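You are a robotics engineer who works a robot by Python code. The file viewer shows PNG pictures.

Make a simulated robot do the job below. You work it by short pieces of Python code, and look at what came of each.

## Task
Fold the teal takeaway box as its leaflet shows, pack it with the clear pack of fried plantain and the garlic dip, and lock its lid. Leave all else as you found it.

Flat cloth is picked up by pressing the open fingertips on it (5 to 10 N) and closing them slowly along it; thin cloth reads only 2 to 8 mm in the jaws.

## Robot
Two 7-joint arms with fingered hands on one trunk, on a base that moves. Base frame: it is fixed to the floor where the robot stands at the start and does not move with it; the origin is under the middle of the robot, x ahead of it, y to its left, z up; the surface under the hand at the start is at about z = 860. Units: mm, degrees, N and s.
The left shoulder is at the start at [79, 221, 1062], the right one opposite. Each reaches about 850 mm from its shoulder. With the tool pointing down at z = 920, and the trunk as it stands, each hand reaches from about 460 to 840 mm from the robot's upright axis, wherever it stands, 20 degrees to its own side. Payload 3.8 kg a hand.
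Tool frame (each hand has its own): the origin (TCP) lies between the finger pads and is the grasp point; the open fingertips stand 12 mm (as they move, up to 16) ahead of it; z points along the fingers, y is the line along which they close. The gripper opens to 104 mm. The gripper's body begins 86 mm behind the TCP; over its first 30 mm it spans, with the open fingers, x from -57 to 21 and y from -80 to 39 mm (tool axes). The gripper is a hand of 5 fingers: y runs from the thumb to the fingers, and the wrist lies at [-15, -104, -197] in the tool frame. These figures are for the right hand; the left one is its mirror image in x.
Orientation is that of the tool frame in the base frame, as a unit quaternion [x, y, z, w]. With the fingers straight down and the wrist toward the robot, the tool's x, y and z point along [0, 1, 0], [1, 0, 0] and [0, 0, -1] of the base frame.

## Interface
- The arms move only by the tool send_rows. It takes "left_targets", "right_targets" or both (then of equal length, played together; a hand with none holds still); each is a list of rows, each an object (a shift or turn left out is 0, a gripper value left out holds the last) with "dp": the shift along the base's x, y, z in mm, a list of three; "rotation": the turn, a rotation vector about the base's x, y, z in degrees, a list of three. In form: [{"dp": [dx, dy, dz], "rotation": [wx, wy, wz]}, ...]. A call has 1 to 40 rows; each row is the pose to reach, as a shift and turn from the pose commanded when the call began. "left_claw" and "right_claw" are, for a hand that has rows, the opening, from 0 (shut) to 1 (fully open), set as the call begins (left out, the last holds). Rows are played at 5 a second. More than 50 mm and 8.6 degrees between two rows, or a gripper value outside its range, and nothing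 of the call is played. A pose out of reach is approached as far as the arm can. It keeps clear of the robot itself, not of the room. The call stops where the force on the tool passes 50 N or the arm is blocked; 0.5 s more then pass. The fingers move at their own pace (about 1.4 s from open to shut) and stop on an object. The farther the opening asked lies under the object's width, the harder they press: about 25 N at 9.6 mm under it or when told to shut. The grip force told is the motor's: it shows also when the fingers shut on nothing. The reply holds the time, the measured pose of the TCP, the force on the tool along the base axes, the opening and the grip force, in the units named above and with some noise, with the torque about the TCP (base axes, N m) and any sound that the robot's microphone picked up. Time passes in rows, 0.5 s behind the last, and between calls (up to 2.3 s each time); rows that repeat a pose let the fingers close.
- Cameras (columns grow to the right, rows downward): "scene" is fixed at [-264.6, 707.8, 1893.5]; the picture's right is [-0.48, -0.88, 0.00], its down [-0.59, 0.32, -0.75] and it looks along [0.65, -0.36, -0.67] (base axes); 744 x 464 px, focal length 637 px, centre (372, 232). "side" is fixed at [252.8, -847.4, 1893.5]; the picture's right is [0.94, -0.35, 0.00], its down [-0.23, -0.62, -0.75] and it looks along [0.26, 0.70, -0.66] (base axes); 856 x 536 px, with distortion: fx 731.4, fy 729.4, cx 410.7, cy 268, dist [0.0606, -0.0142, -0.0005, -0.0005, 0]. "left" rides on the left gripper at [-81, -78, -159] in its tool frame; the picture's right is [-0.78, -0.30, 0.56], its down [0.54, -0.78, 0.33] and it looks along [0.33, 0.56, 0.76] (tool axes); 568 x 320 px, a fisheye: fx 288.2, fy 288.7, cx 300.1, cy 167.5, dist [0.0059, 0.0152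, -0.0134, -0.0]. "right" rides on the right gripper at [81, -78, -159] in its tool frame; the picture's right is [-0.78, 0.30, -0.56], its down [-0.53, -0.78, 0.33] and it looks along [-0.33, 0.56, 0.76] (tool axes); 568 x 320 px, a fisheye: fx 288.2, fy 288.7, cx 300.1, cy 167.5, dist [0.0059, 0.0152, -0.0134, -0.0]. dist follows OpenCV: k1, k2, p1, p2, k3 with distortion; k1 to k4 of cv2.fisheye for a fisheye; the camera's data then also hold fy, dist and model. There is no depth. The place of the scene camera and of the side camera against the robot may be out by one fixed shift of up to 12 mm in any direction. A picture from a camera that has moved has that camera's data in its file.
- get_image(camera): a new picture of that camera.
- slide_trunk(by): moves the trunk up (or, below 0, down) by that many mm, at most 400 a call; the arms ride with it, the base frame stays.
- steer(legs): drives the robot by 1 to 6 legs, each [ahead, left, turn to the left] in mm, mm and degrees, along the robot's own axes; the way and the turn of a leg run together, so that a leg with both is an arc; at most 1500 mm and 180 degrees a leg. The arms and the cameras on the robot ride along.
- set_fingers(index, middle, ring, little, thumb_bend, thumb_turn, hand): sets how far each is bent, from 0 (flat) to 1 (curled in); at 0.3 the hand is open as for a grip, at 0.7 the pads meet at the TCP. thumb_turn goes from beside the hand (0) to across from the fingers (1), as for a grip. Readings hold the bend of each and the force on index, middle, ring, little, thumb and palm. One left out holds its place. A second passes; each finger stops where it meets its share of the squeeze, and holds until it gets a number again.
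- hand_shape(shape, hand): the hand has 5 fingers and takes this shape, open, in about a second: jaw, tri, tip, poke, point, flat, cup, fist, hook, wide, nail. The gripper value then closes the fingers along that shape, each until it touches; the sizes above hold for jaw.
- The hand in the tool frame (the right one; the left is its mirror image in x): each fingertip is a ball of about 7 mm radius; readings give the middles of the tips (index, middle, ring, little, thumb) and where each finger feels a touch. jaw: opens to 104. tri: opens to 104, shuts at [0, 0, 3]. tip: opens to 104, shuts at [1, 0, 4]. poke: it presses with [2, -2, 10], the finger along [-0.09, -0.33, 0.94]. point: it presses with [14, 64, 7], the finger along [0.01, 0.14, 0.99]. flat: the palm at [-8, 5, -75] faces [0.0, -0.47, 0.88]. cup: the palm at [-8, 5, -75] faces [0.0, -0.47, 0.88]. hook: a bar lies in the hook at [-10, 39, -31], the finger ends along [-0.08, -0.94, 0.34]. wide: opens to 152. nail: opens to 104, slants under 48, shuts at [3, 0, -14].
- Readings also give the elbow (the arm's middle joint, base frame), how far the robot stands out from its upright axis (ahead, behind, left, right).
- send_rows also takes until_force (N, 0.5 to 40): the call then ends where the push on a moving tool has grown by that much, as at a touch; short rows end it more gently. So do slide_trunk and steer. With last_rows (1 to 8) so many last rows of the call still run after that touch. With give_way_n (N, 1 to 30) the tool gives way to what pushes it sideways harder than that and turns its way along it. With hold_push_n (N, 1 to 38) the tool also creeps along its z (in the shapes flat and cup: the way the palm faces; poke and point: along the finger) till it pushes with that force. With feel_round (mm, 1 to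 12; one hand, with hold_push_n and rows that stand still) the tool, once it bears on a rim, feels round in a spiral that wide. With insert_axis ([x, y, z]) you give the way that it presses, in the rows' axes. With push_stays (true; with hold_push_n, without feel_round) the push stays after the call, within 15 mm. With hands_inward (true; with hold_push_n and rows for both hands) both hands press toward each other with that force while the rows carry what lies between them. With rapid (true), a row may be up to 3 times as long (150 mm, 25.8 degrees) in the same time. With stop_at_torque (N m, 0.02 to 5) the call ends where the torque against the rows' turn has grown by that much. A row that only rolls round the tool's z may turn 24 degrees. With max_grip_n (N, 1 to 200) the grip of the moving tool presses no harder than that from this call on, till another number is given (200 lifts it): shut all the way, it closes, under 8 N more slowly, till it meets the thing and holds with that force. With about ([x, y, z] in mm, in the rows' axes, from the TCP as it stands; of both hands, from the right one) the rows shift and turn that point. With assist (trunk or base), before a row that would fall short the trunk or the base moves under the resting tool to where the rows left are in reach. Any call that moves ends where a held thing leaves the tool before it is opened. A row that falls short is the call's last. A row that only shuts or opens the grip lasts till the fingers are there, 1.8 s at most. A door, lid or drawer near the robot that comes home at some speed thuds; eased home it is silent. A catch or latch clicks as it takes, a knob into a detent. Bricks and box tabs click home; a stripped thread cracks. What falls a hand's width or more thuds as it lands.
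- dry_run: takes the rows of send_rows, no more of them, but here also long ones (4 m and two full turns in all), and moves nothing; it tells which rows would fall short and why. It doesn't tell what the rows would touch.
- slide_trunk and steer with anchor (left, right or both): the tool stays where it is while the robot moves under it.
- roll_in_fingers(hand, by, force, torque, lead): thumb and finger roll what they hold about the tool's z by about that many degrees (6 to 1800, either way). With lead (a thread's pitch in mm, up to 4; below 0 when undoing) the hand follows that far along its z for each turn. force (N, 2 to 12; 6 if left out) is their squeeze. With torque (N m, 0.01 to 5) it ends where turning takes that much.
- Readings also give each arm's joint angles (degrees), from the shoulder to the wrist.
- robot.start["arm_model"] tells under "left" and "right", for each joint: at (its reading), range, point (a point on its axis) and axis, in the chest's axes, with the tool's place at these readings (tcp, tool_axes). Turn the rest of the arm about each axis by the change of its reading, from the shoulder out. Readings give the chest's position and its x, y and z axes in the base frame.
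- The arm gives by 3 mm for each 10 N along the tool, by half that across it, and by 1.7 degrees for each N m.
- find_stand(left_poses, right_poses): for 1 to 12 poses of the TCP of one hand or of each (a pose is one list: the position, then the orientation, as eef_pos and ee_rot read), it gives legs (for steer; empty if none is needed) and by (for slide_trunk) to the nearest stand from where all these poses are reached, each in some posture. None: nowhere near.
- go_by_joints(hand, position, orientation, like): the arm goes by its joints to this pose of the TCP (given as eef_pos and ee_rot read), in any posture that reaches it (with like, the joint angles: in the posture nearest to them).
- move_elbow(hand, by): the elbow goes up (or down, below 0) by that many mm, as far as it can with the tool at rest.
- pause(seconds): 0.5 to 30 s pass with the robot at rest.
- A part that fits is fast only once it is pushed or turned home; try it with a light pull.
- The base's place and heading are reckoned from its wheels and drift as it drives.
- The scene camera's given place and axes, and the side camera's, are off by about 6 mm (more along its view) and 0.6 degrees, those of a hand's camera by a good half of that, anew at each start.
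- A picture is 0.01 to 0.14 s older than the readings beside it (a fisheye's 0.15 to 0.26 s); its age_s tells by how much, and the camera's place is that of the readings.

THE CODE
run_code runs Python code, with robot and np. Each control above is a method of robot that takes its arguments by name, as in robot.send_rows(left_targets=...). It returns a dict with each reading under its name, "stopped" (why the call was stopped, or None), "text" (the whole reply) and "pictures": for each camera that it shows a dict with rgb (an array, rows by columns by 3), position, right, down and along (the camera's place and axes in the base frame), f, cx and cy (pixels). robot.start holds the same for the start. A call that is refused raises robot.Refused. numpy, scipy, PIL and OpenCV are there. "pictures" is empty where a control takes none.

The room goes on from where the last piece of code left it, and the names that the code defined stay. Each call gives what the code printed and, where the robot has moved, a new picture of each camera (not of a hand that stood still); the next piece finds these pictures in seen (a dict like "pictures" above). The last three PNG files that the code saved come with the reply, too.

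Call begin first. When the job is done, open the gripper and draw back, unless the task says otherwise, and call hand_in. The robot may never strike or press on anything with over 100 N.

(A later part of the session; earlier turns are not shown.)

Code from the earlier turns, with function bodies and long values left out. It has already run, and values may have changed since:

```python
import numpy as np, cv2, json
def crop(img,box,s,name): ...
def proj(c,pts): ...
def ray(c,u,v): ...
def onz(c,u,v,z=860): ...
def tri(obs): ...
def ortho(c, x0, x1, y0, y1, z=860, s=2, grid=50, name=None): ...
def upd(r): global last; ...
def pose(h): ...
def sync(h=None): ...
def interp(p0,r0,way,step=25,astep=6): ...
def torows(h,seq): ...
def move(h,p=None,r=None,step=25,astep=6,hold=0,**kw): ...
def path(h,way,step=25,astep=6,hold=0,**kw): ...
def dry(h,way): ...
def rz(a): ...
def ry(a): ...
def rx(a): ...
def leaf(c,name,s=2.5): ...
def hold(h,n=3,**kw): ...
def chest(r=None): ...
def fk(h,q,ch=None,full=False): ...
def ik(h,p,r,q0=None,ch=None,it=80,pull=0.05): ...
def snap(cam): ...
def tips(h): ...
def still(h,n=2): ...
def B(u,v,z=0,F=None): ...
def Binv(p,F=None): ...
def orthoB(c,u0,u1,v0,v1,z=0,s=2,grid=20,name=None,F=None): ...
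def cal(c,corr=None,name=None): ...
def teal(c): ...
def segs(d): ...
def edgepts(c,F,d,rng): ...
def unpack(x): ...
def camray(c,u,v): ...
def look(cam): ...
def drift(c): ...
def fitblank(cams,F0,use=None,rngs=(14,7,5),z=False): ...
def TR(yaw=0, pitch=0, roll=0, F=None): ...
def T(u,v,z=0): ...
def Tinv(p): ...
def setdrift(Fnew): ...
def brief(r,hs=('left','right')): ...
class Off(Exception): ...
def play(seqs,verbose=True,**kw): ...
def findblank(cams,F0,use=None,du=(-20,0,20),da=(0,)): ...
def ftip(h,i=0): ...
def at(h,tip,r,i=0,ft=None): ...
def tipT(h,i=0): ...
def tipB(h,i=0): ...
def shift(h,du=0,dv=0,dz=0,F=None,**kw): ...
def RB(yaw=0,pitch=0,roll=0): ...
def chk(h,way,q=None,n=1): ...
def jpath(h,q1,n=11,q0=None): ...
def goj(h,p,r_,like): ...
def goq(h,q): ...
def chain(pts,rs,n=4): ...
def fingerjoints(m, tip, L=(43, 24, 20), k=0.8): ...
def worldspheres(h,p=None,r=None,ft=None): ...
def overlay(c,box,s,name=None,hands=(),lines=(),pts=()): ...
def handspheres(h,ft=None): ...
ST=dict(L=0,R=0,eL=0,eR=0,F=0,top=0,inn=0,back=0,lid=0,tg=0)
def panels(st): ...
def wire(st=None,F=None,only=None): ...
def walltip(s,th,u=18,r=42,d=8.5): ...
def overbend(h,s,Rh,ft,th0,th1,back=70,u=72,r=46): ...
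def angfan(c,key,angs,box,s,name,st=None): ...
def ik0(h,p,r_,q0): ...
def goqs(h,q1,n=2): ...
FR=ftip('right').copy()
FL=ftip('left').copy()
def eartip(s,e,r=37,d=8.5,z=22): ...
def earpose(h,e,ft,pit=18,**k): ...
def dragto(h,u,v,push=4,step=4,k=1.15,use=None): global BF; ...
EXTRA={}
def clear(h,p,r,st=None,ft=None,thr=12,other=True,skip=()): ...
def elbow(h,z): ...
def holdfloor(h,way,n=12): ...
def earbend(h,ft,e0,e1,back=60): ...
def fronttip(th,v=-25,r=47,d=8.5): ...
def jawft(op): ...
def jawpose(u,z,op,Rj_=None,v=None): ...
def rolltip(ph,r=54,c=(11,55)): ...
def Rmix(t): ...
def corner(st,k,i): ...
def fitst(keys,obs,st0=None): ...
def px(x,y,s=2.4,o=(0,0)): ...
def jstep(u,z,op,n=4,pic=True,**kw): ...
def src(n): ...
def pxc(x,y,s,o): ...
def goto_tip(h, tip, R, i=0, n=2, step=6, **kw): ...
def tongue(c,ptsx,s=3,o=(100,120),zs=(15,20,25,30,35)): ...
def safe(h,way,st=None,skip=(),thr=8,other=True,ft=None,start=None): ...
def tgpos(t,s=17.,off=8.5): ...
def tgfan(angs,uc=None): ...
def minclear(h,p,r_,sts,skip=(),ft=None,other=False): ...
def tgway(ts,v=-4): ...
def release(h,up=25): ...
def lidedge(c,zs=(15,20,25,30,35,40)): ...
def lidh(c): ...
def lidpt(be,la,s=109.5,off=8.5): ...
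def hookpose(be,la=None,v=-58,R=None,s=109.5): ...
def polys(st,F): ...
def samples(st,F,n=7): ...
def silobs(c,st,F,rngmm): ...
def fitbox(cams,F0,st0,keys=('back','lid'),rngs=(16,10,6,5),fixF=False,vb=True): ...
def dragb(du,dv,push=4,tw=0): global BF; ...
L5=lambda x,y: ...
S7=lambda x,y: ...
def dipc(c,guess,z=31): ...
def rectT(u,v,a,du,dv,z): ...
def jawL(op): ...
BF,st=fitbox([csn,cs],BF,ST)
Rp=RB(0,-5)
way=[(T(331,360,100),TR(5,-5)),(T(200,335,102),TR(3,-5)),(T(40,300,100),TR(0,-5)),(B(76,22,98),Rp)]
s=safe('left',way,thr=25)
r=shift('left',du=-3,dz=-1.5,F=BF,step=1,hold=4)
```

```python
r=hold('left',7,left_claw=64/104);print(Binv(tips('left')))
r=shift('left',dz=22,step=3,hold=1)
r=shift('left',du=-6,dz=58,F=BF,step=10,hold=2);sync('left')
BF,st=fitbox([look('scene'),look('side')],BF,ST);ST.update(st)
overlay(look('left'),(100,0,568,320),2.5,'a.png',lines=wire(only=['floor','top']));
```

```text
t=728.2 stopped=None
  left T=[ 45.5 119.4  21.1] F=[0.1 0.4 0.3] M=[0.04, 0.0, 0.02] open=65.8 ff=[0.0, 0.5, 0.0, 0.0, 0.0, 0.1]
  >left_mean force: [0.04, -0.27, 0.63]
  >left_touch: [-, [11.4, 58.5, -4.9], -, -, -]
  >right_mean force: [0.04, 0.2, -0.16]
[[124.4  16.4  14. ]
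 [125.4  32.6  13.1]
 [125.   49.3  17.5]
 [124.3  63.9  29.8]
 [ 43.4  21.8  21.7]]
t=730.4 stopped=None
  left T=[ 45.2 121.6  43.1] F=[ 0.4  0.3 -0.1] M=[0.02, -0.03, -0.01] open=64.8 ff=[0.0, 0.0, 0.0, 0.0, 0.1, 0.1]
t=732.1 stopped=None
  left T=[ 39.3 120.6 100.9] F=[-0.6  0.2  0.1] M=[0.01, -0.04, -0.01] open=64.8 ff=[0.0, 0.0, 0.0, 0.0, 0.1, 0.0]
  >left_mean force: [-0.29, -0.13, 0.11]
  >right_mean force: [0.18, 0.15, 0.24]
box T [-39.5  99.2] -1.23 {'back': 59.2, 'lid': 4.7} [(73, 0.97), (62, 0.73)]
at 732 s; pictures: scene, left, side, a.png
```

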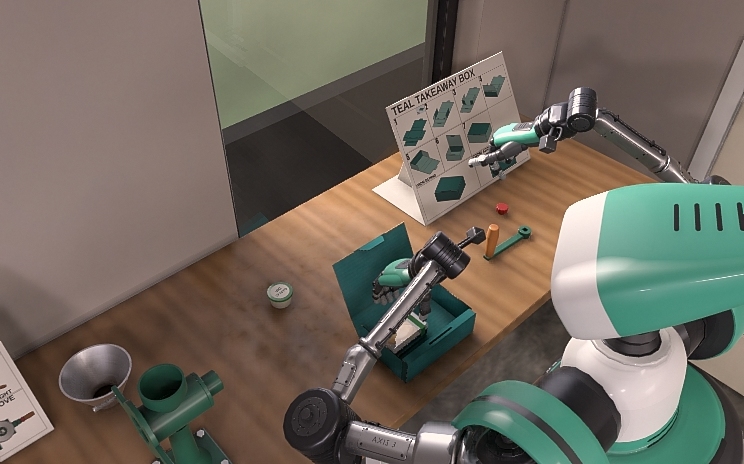

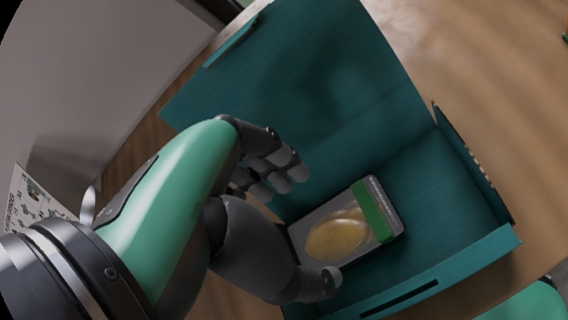

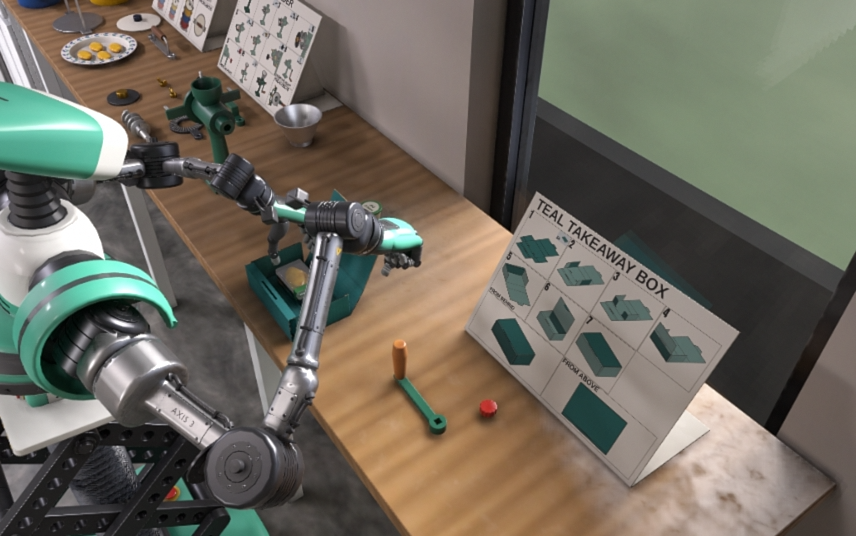

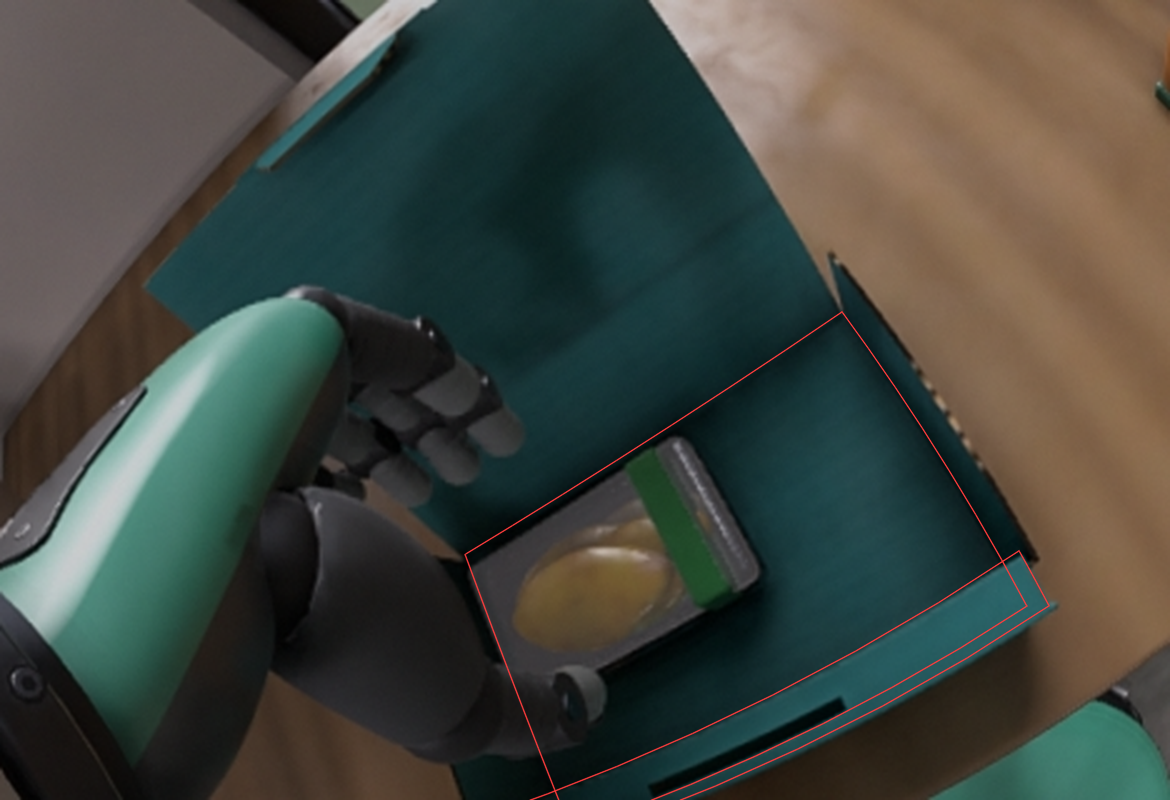

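```python
way=[(B(70,60,105),Rp),(T(40,300,105),TR(0,-5)),(T(200,320,110),TR(-5,-3))]
s=safe('left',way,thr=25);print(s);assert all(v[0]>5 for v in s.values())
r=path('left',way,step=20,hold=1,verbose=False)
r=upd(robot.hand_shape(shape='tri',hand='left'))
r=hold('left',8,left_claw=80/104,verbose=False);sync('left');print(r['left_fingertips'],r['left_opening'])
Rd=TR(-10,0)
way=[(T(270,280,100),Rd),(T(289,241,75),Rd)]
s=safe('left',way,thr=30);print(s);assert all(v[0]>8 for v in s.values())
print(clear('left',T(289,241,27),Rd,thr=30))
r=path('left',way,step=16,hold=3);sync('left');upd(robot.pause(seconds=0.5))
cl4=look('left')
print(dipc(cl4,T(290,242,31)))
circ=lambda u,v,r_,z:[T(u+r_*np.cos(t),v+r_*np.sin(t),z) for t in np.linspace(0,2*np.pi,25)]
overlay(cl4,(200,90,440,320),4,'a.png',lines=[circ(290,242,25,31)]);
```

```text
{}
[[-8.8, 47.7, 3.6], [9.6, 47.1, 3.1], [25.7, -7.2, -55.2], [35.3, -7.7, -61.4], [0.0, -47.2, 2.9]] 79.1
{}
['lid:cam5 18', 'TABLE:index12 18', 'dip:middle12 14']
t=742.3 stopped=None
  left T=[288.9 240.8  73.8] F=[-0.2 -0.6 -0.6] M=[-0.01, 0.01, -0.01] open=79.1 ff=[0.1, 0.0, 0.0, 0.0, 0.1, 0.1]
  >left_mean force: [-0.07, 0.42, 0.04]
  >right_mean force: [-0.14, -0.06, 0.11]
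(array([287.4, 240.4]), array([52.2, 53.8]))
at 743 s; pictures: scene, left, side, a.png
```

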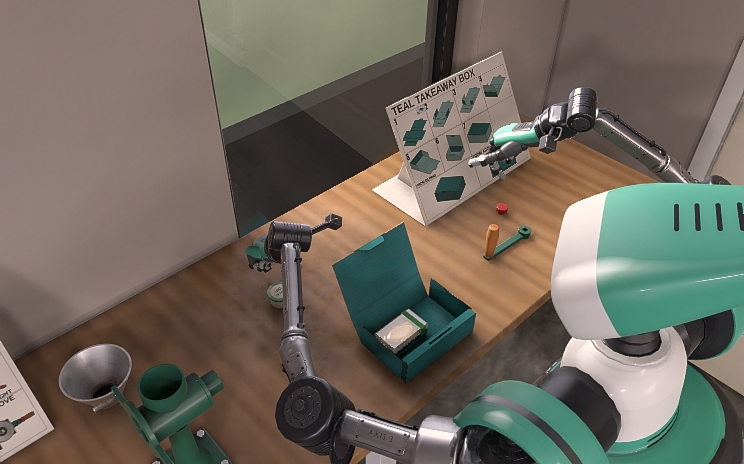

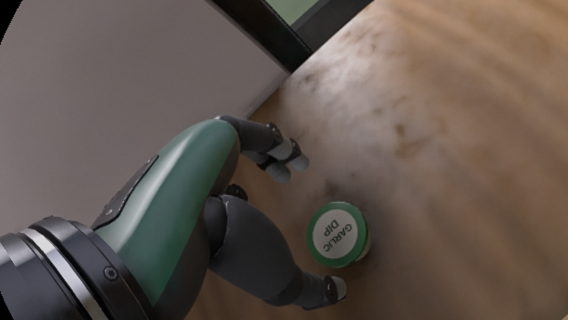

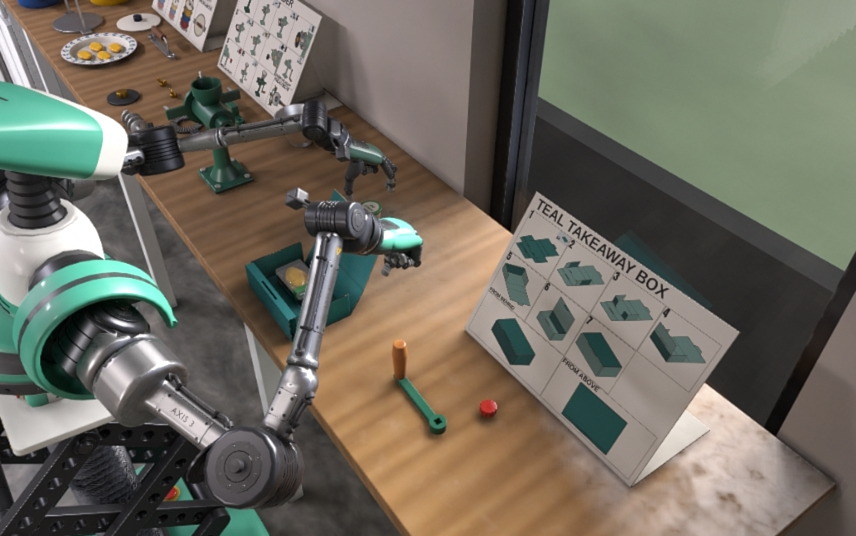

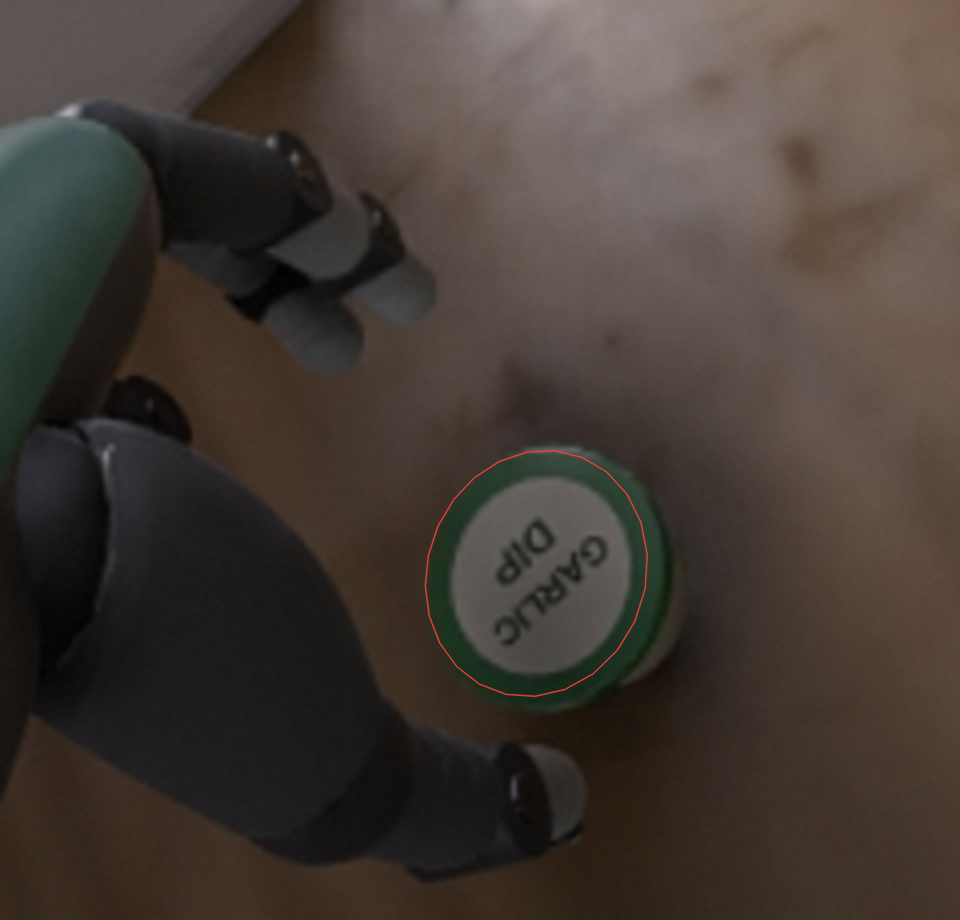

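```python
r=move('left',T(289,241,25),Rd,step=8,hold=2,until_force=4);print(Tinv(tips('left')))
assert not r['stopped']
r=hold('left',10,left_claw=25/104,max_grip_n=6);print(Tinv(tips('left')),r['left_grip_force'])
r=shift('left',dz=25,step=5,hold=4);print(r['left_grip_force'])
overlay(look('left'),(200,90,440,320),4,'a.png');
ftd=np.array(r['left_fingertips'])
EXTRA.pop('dip')
for u in (78,84,90):
  for yaw in (0,-15,15):
    print(u,yaw,clear('left',B(u,-56,27),RB(yaw,0),thr=14,skip=('floor','TABLE')))
```

```text
t=745.6 stopped=None
  left T=[291.1 242.   25.4] F=[-0.1  0.1  0. ] M=[-0.01, 0.01, -0.01] open=79.1 ff=[0.0, 0.0, 0.0, 0.0, 0.0, 0.1]
  >left_mean force: [-0.27, -0.15, 0.05]
  >right_mean force: [-0.16, 0.06, -0.01]
[[336.4 224.8  21.7]
 [339.2 243.3  21.5]
 [288.8 268.8  80.5]
 [290.1 278.4  86.6]
 [243.9 250.5  23. ]]
t=748.5 stopped=None
  left T=[291.2 241.8  25.1] F=[0.2 0.  0.1] M=[0.01, -0.02, 0.02] open=44.0 ff=[2.0, 3.7, 0.0, 0.0, 5.5, 0.0]
  >left_mean force: [0.06, 0.01, 0.1]
  >left_touch: [[-7.0, 22.9, -0.6], [8.4, 25.0, 2.0], -, -, [-0.2, -25.6, -0.2]]
  >right_mean force: [0.04, 0.02, -0.05]
[[317.5 228.1  21. ]
 [321.1 245.5  20.8]
 [291.3 267.9  91. ]
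 [293.5 278.9  95.4]
 [260.6 247.4  21.8]] 5.8
t=750.4 stopped=None
  left T=[289.  242.1  50.2] F=[ 0.6  0.6 -0.6] M=[-0.01, -0.01, -0.02] open=44.0 ff=[1.9, 3.6, 0.0, 0.0, 5.5, 0.1]
  >left_mean force: [0.05, -0.1, -0.37]
  >left_touch: [[-7.2, 24.2, 0.8], [8.1, 23.3, 1.9], -, -, [0.7, -25.7, 0.1]]
  >right_mean force: [-0.02, 0.03, -0.43]
6.0
78 0 ['eR:thumb8 4', 'top:thumb6 0', 'inn:thumb8 -0']
78 -15 ['R:index5 12', 'eR:thumb8 5', 'top:thumb6 2', 'inn:thumb8 1']
78 15 ['R:thumb8 11', 'eR:thumb8 5', 'top:thumb6 2', 'inn:thumb8 2']
84 0 ['eR:thumb8 10', 'top:thumb6 6', 'inn:thumb8 6']
84 -15 ['R:index5 12', 'eR:thumb8 11', 'top:thumb6 8', 'inn:thumb8 7']
84 15 ['R:thumb8 11', 'eR:thumb8 11', 'top:thumb6 8', 'inn:thumb8 8']
90 0 ['top:thumb6 12', 'inn:thumb8 12', 'back:middle8 11']
90 -15 ['R:index5 12', 'top:thumb6 13', 'inn:thumb8 13', 'back:middle8 10']
90 15 ['R:thumb8 11', 'top:thumb6 14', 'inn:thumb8 14', 'back:index8 12']
at 750 s; pictures: scene, left, side, a.png
```

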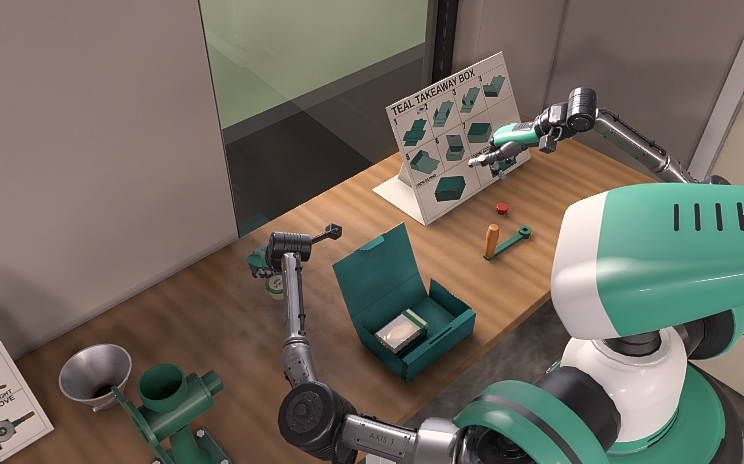

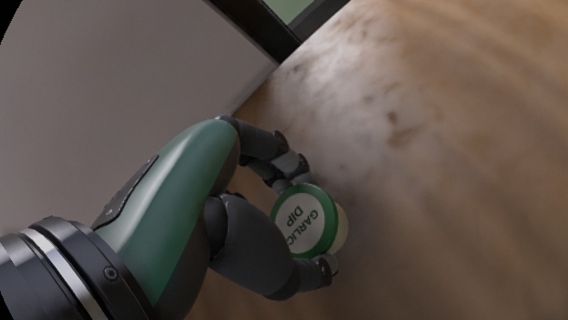

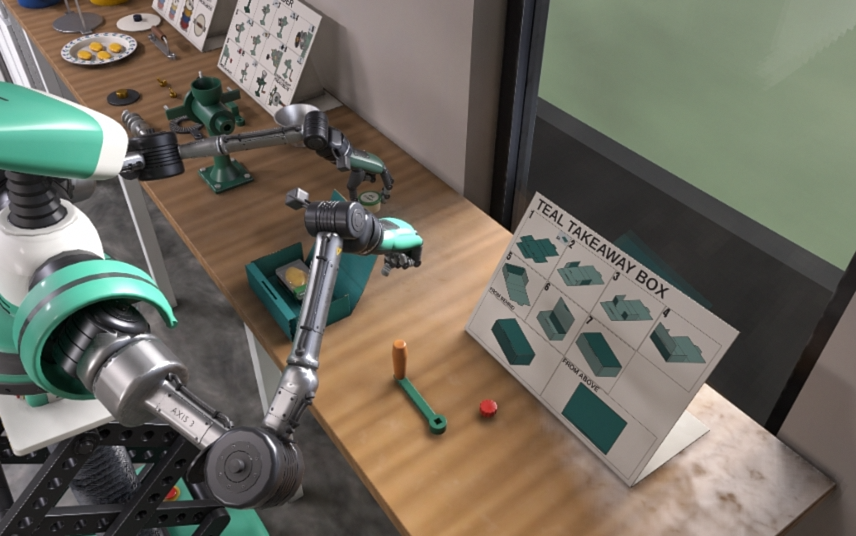

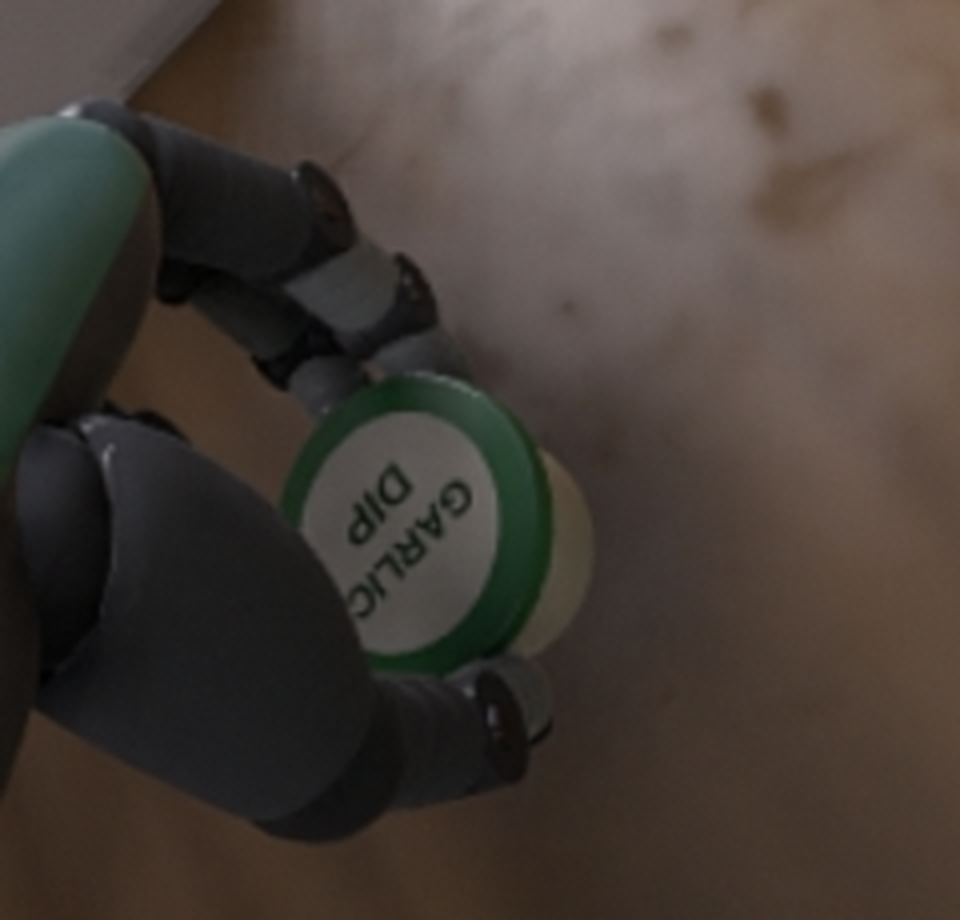

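```python
r=shift('right',du=-10,dv=-50,dz=5,step=20,hold=1,verbose=False);sync('right')
Rq=RB(0,0)
way=[(T(285,255,100),Rd),(T(235,320,105),TR(-5,0)),(T(150,335,105),TR(0,0)),(T(40,300,102),TR(0,0)),(B(80,-56,100),Rq)]
s=safe('left',way,thr=30);print(s);assert all(v[0]>8 for v in s.values())
print(dry('left',way+[(B(87,-56,27),Rq)])['text'][:100])
r=path('left',way,step=16,hold=3);sync('left');print(Binv(pose('left')[0]),r['left_joint angles'])
overlay(look('left'),(100,0,568,320),2.5,'a.png',lines=wire(only=['floor','top']));
```

```text
{}
every row is in reach
left fingertips at the last pose, as now bent (base frame): [[480.0, 172.0, 885.0], [477.0, 190.0, 885.0], [440.0, 197.0, 955.0], [437.0, 209.0, 960.0], [420.0, 167.0, 886.0]]
every row is in reach
left fingertips at the last pose, as now bent (base frame): [[480.0, 172.0, 88
t=761.1 stopped=None
  left T=[ 41.2  43.1 101.3] F=[ 0.6  0.  -0.2] M=[0.0, -0.01, -0.02] open=42.8 ff=[2.2, 3.6, 0.1, 0.0, 5.1, 0.0]
  >left_mean force: [0.2, -0.35, -0.63]
  >left_touch: [[-6.6, 23.6, 0.2], [7.7, 23.8, 2.2], -, -, [0.1, -26.1, -0.6]]
  >right_mean force: [0.05, 0.32, -0.14]
[ 81.9 -54.4 101.3] [77.0, 11.5, -72.2, 110.7, 36.0, -106.4, 79.8]
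at 761 s; pictures: scene, right, left, side, a.png
```

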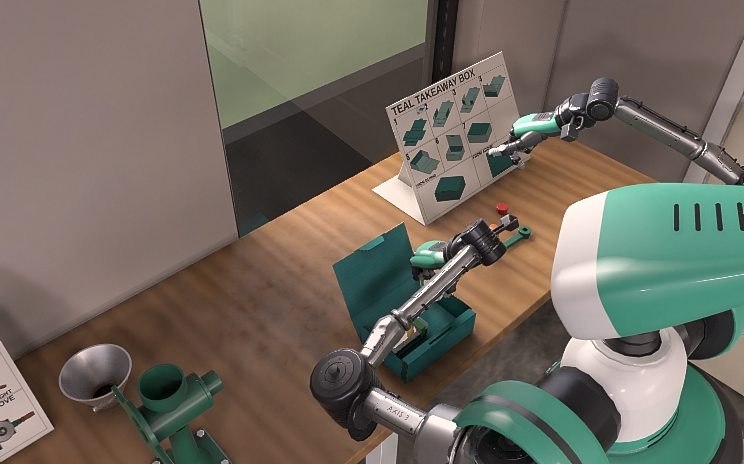

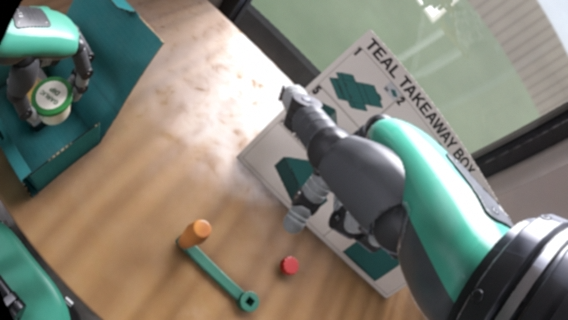

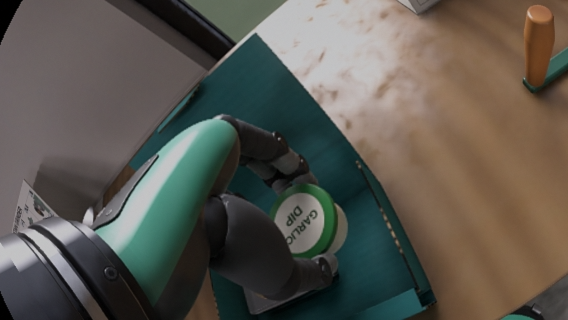

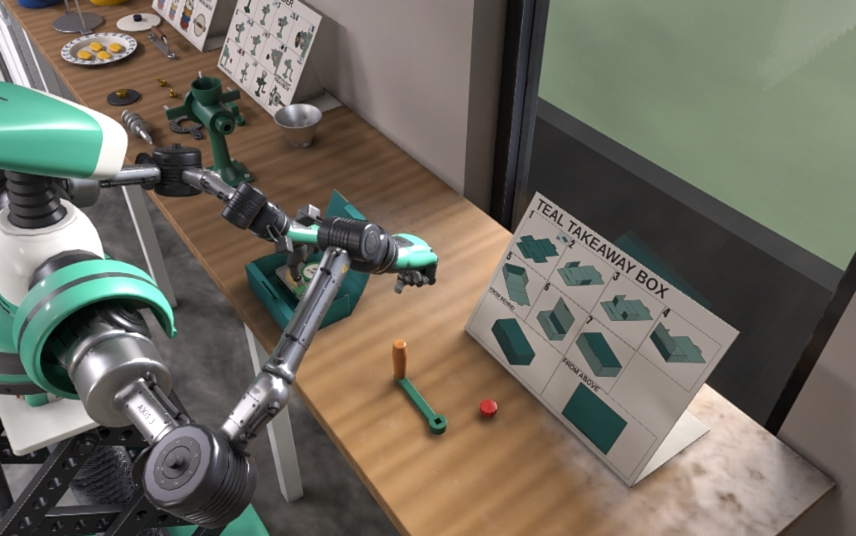

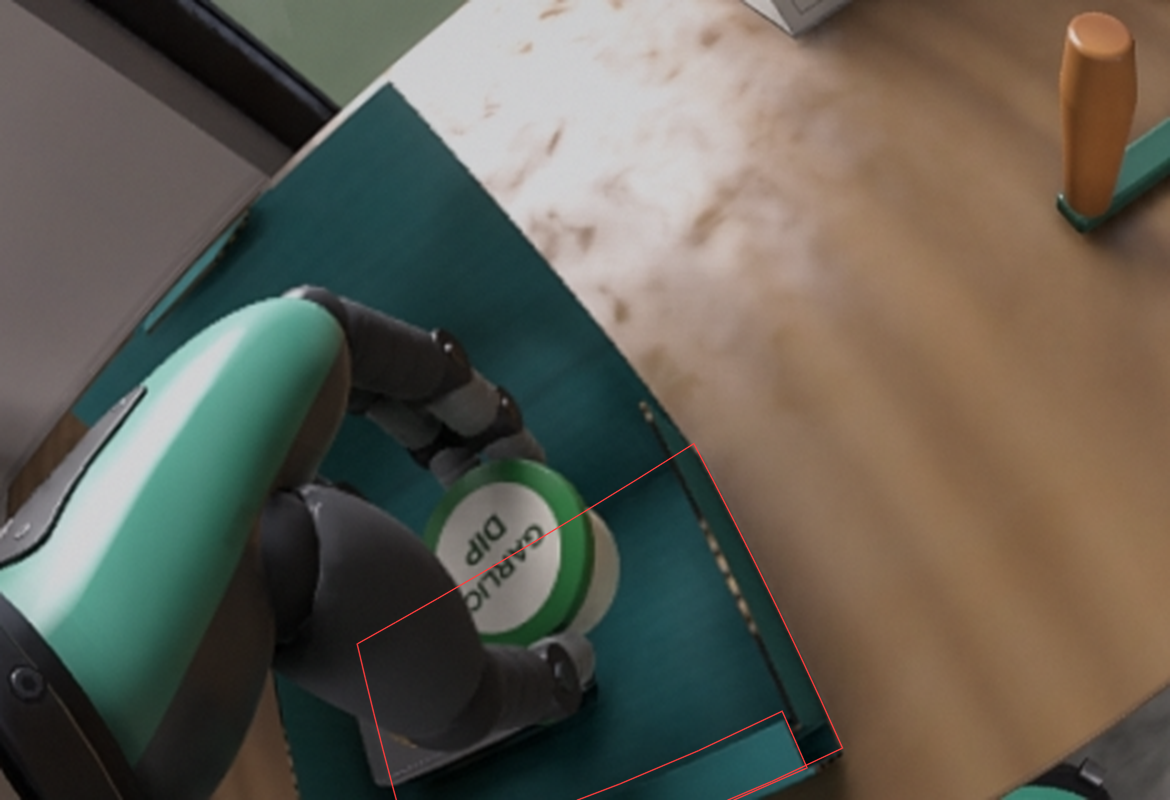

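```python
r=path('left',[(B(86,-56,70),Rq),(B(86,-56,33),Rq)],step=6,hold=2,until_force=3);print(Binv(pose('left')[0]))
assert not r['stopped']
sync('left')
r=shift('left',dz=-10,step=1.2,until_force=2.0);print(Binv(pose('left')[0]))
r=upd(robot.pause(seconds=0.8));brief(r,('left',))
overlay(look('left'),(100,0,568,320),2.5,'a.png');
```

```text
t=764.4 stopped=None
  left T=[43.3 40.7 32.5] F=[-0.8 -0.2 -0.4] M=[0.02, 0.0, -0.01] open=42.6 ff=[2.0, 3.7, 0.0, 0.0, 5.3, 0.0]
  >left_mean force: [0.05, -0.06, -0.45]
  >left_touch: [[-6.7, 24.0, 0.4], [8.1, 24.7, 2.7], -, -, [1.6, -26.0, -0.9]]
  >right_mean force: [-0.54, -0.07, -0.35]
[ 84.  -56.7  32.5]
t=767.2 stopped=stopped in row 9 (left hand): the force on the tool changed by as much as was asked; the commanded pose now lies on the row's line, as far along as the tool got
  left T=[44.6 42.2 24.8] F=[ 1.  -0.4 -0.1] M=[0.05, 0.0, 0.0] open=42.8 ff=[2.2, 3.6, 0.1, 0.1, 5.1, 0.0]
  >left_touch: [[-5.6, 24.1, -1.0], [8.0, 23.8, 2.1], -, -, [0.8, -26.9, -1.6]]
  >stopped in row 9 (left hand): the force on the tool changed by as much as was asked; the commanded pose now lies on the row's line, as far along as the tool got
[ 85.3 -55.2  24.8]
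t=768.0 stopped=None
  left T=[44.7 42.1 24.9] F=[ 0.5 -0.  -0.5] M=[0.0, 0.0, 0.02] open=42.8 ff=[2.1, 3.6, 0.1, 0.0, 5.1, 0.0]
  >left_mean force: [0.11, 0.22, -0.19]
  >left_touch: [[-4.9, 23.8, -0.5], [7.8, 24.4, 2.3], -, -, [0.4, -25.6, -2.2]]
  >right_mean force: [0.1, 0.32, 0.18]
at 768 s; pictures: scene, left, side, a.png
```

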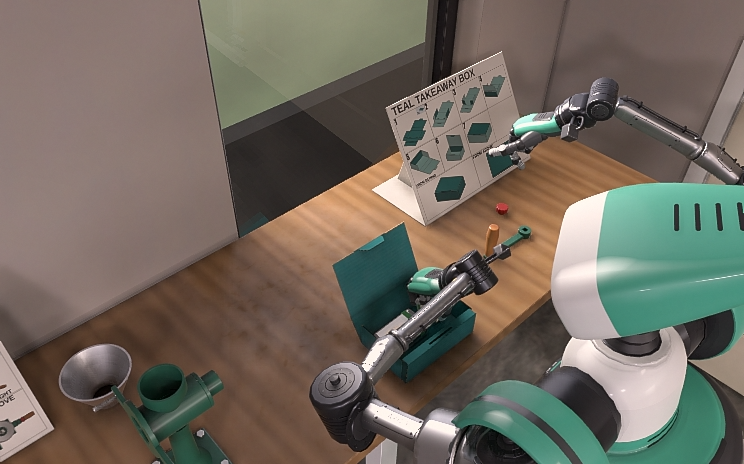

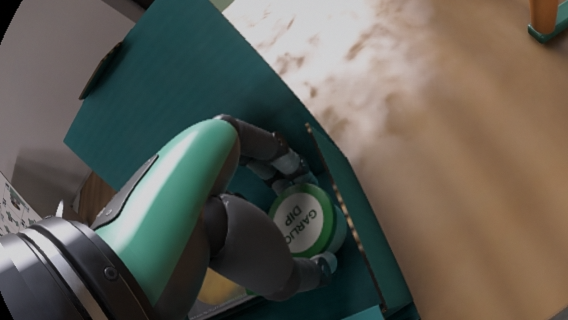

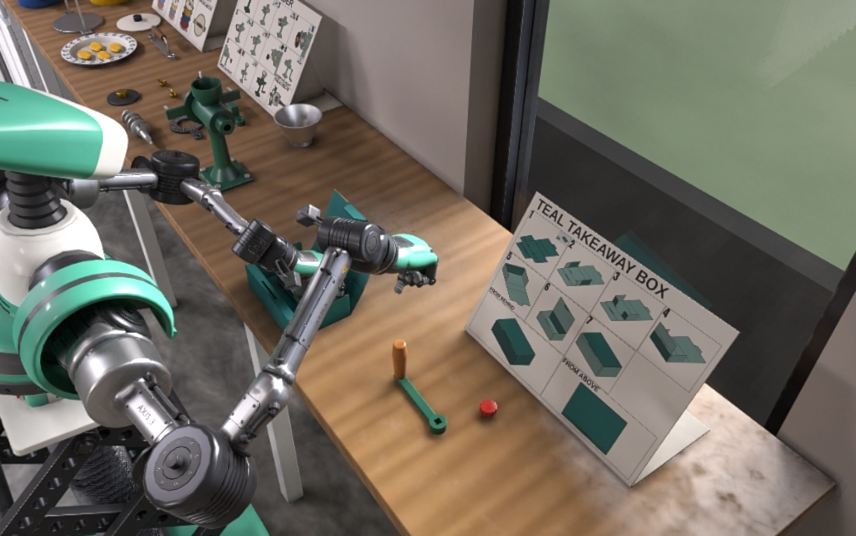

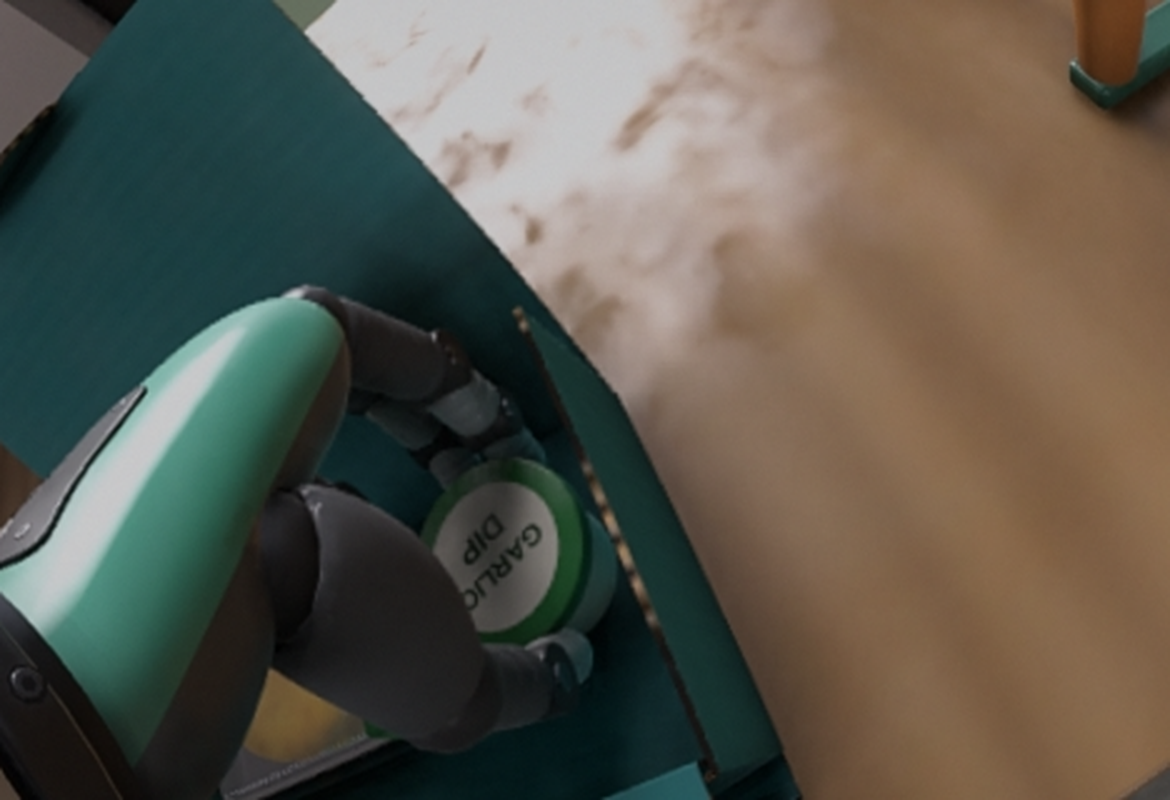

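```python
r=hold('left',7,left_claw=63/104);print(Binv(tips('left')))
r=shift('left',dz=22,step=3,hold=1)
r=shift('left',du=-6,dz=58,F=BF,step=10,hold=2);sync('left')
way=[(B(40,120,125),RB(-20,0)),(T(20,320,130),TR(-30,5))]
s=safe('left',way,thr=30);print(s)
upd(robot.pause(seconds=0.5))
overlay(look('left'),(100,0,568,320),2.5,'a.png',lines=wire(only=['floor','top']));
r=path('left',way,step=20,hold=2);sync('left')
BF,st=fitbox([look('scene'),look('side')],BF,ST);ST.update(st)
overlay(look('scene'),(310,210,500,400),5,'b.png');
```

```text
t=770.5 stopped=None
  left T=[44.2 42.6 24.6] F=[-0.1  0.1 -0.7] M=[-0.05, -0.01, -0.01] open=62.1 ff=[0.1, 0.0, 0.0, 0.1, 0.0, 0.1]
  >left_mean force: [0.16, 0.07, 0.04]
  >right_mean force: [-0.08, -0.02, 0.07]
[[124.3 -64.5  20.6]
 [123.  -46.   20.2]
 [ 77.9 -29.7  79.2]
 [ 75.8 -18.8  87. ]
 [ 45.4 -55.1  21.6]]
t=772.4 stopped=None
  left T=[44.  40.4 44.2] F=[-0.1  0.  -1. ] M=[0.02, -0.02, -0.01] open=62.1 ff=[0.0, 0.0, 0.1, 0.0, 0.1, 0.0]
t=774.2 stopped=None
  left T=[ 36.9  40.7 104.4] F=[0.2 0.4 0.1] M=[0.02, 0.01, 0.03] open=62.1 ff=[0.0, 0.1, 0.0, 0.0, 0.0, 0.0]
  >left_mean force: [-0.54, -0.06, -0.41]
  >right_mean force: [0.23, -0.1, 0.23]
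{}
t=778.5 stopped=None
  left T=[ 22.7 319.2 129.3] F=[ 0.3 -0.2 -0.5] M=[0.02, 0.01, 0.01] open=62.4 ff=[0.0, 0.0, 0.1, 0.0, 0.0, 0.0]
  >left_mean force: [0.04, 0.23, -0.24]
  >right_mean force: [0.02, -0.07, -0.41]
box T [-39.5  99.2] -1.21 {'back': 57.9, 'lid': 6.2} [(89, 0.83), (73, 0.8)]
at 778 s; pictures: scene, left, side, a.png, b.png
```

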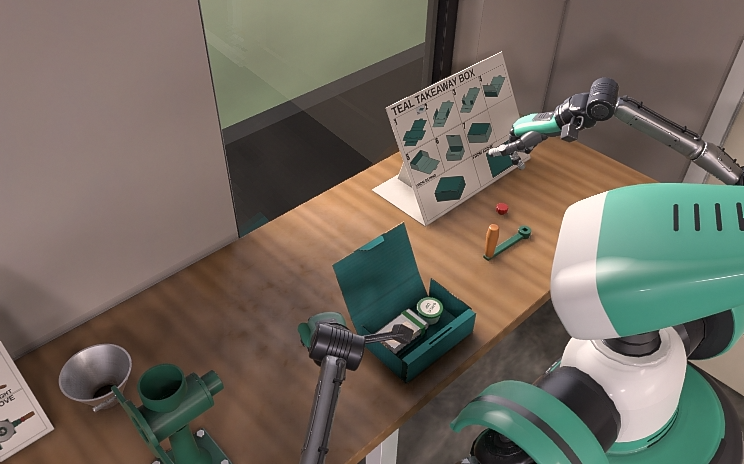

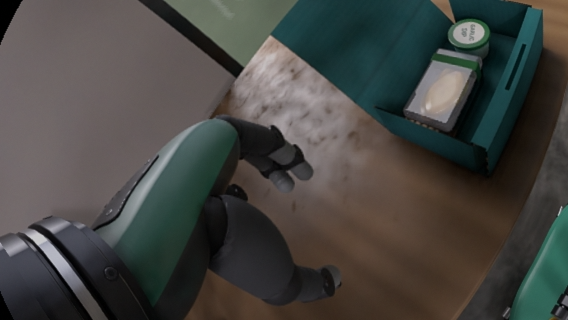

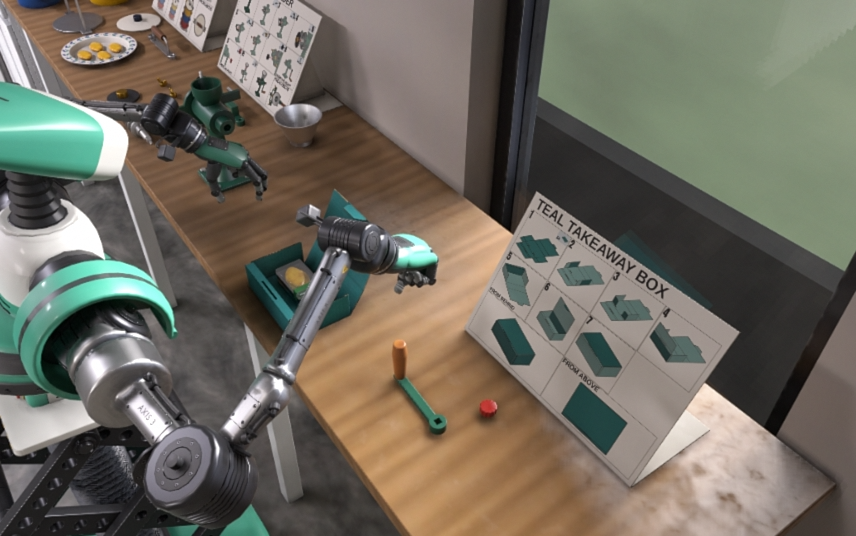

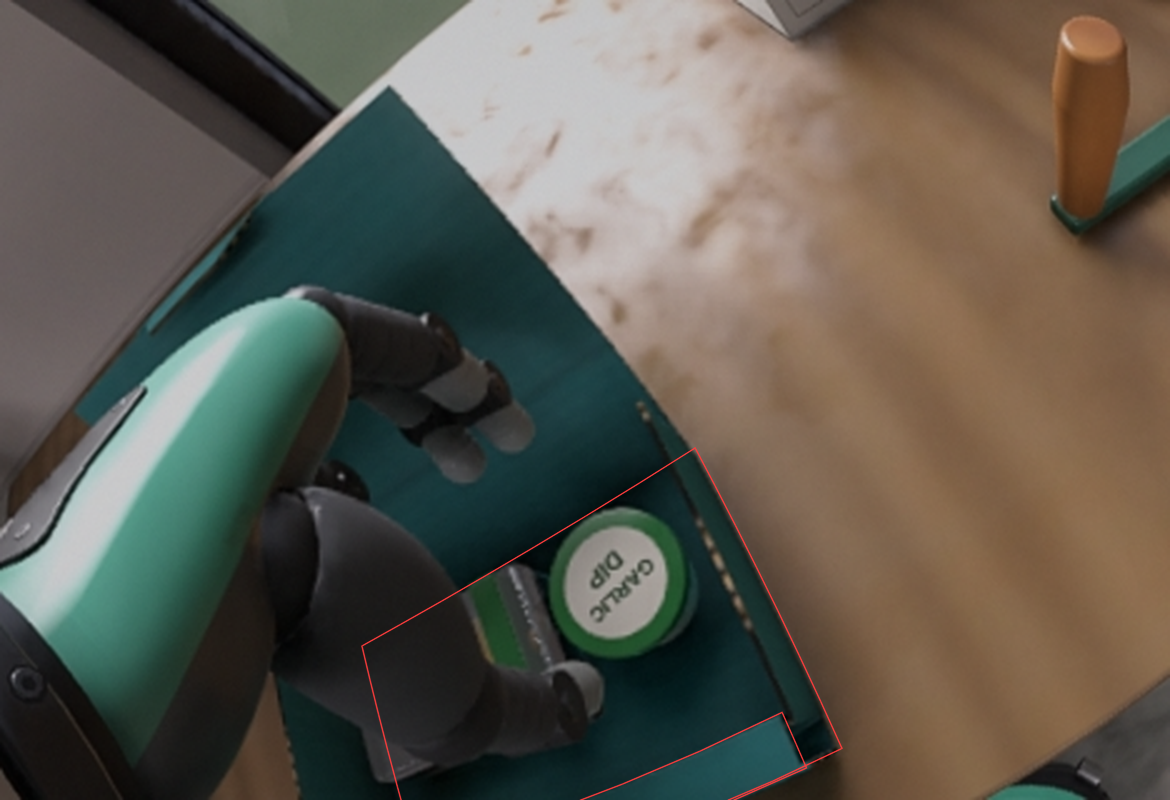

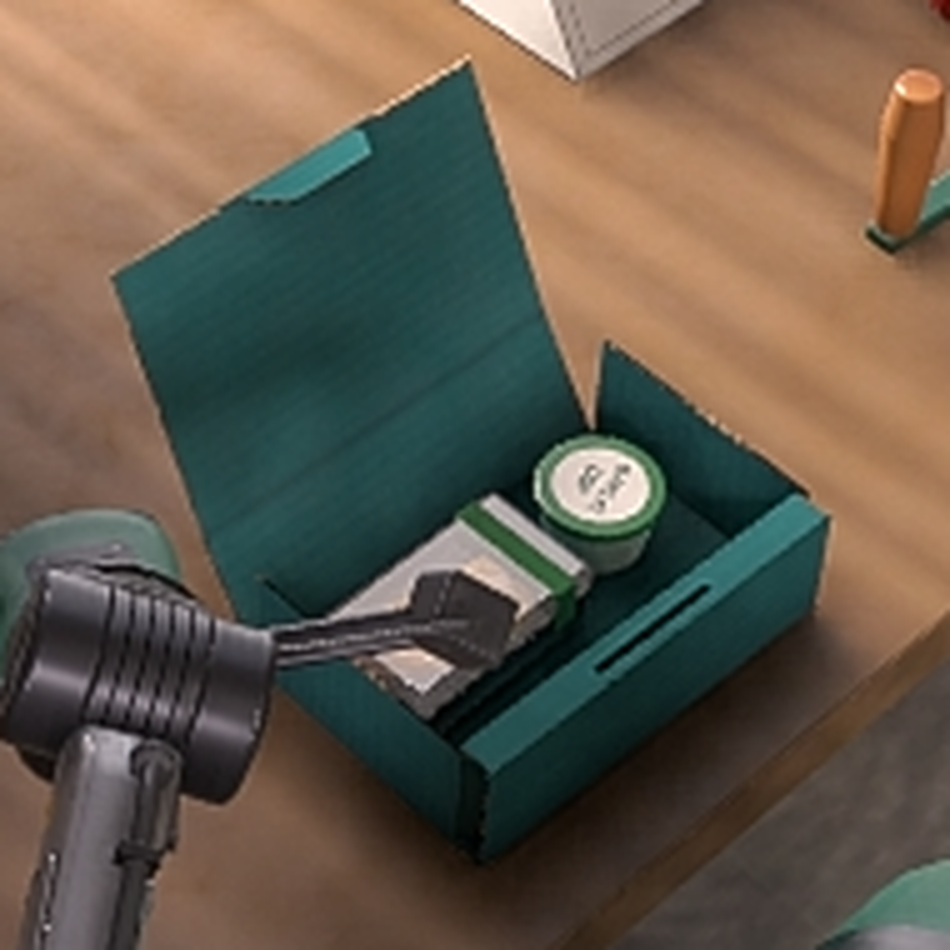

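```python
pl=pose('left');upd(robot.pause(seconds=0.5));cA=look('left')
FA,_=fitbox([cA],BF,ST,keys=())
r=upd(robot.steer(legs=[[-160,0,0]]));sync();print(r['stopped'],[l for l in r['text'].split('\n') if 'heading' in l or 'heard' in l])
r=move('left',*pl,step=20,hold=3,verbose=False);upd(robot.pause(seconds=0.6));sync()
cB=look('left');FB,_=fitbox([cB],BF,ST,keys=())
r=upd(robot.hand_shape(shape='point',hand='left'));r=upd(robot.hand_shape(shape='point',hand='right'));r=upd(robot.pause(seconds=2));sync()
print(r['left_fingertips'],r['right_fingertips'],FL,FR)
print([l for l in r['text'].split('\n') if 'chest' in l or 'joint angles' in l]);brief(r)
overlay(cB,(330,0,568,200),4.5,'a.png',lines=wire(F=FB,only=['top','F','L']));
```

```text
box T [-41.7  99.4] -1.54 {} [(62, 0.5)]
None ['robot x, y, heading: [-155.9, 100.0, 14.3]']
box T [-40.8 100.3] -1.48 {} [(63, 0.49)]
[[-13.2, 63.5, 0.3], [9.8, -6.9, -57.0], [24.5, -8.6, -63.3], [37.4, -10.4, -66.9], [-18.4, 30.2, -27.1]] [[13.7, 63.3, 0.5], [-10.4, -6.6, -57.0], [-25.6, -8.6, -63.8], [-37.8, -10.7, -66.9], [17.7, 31.2, -26.6]] [-13.5  62.5   0.6] [13.8 62.3 -0.2]
['left_joint angles: [75.7, 57.2, -58.4, 101.7, 73.3, -63.6, 11.3]', 'right_joint angles: [43.5, 91.6, -10.3, 117.9, 93.0, -71.2, 15.1]', 'chest position: [-148.1, 104.6, 1158.1]', 'chest axes: [[0.9595, 0.2475, -0.1342], [-0.2498, 0.9683, 0.0], [0.13, 0.0335, 0.991]]']
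t=789.0 stopped=None
  left T=[ 21.7 320.3 128.8] F=[ 0.1  0.5 -0.5] M=[-0.02, 0.03, -0.01] open=96.2 ff=[0.1, 0.0, 0.1, 0.0, 0.1, 0.1]
  right T=[ -99.  -220.6  250.5] F=[ 0.1 -0.1  0.3] M=[0.01, 0.02, -0.01] open=0.0 ff=[0.1, 0.1, 0.1, 0.1, 0.1, 0.0]
  >left_mean force: [0.04, 0.27, 0.0]
  >right_mean force: [-0.17, 0.1, 0.16]
at 789 s; pictures: scene, right, left, side, a.png
```

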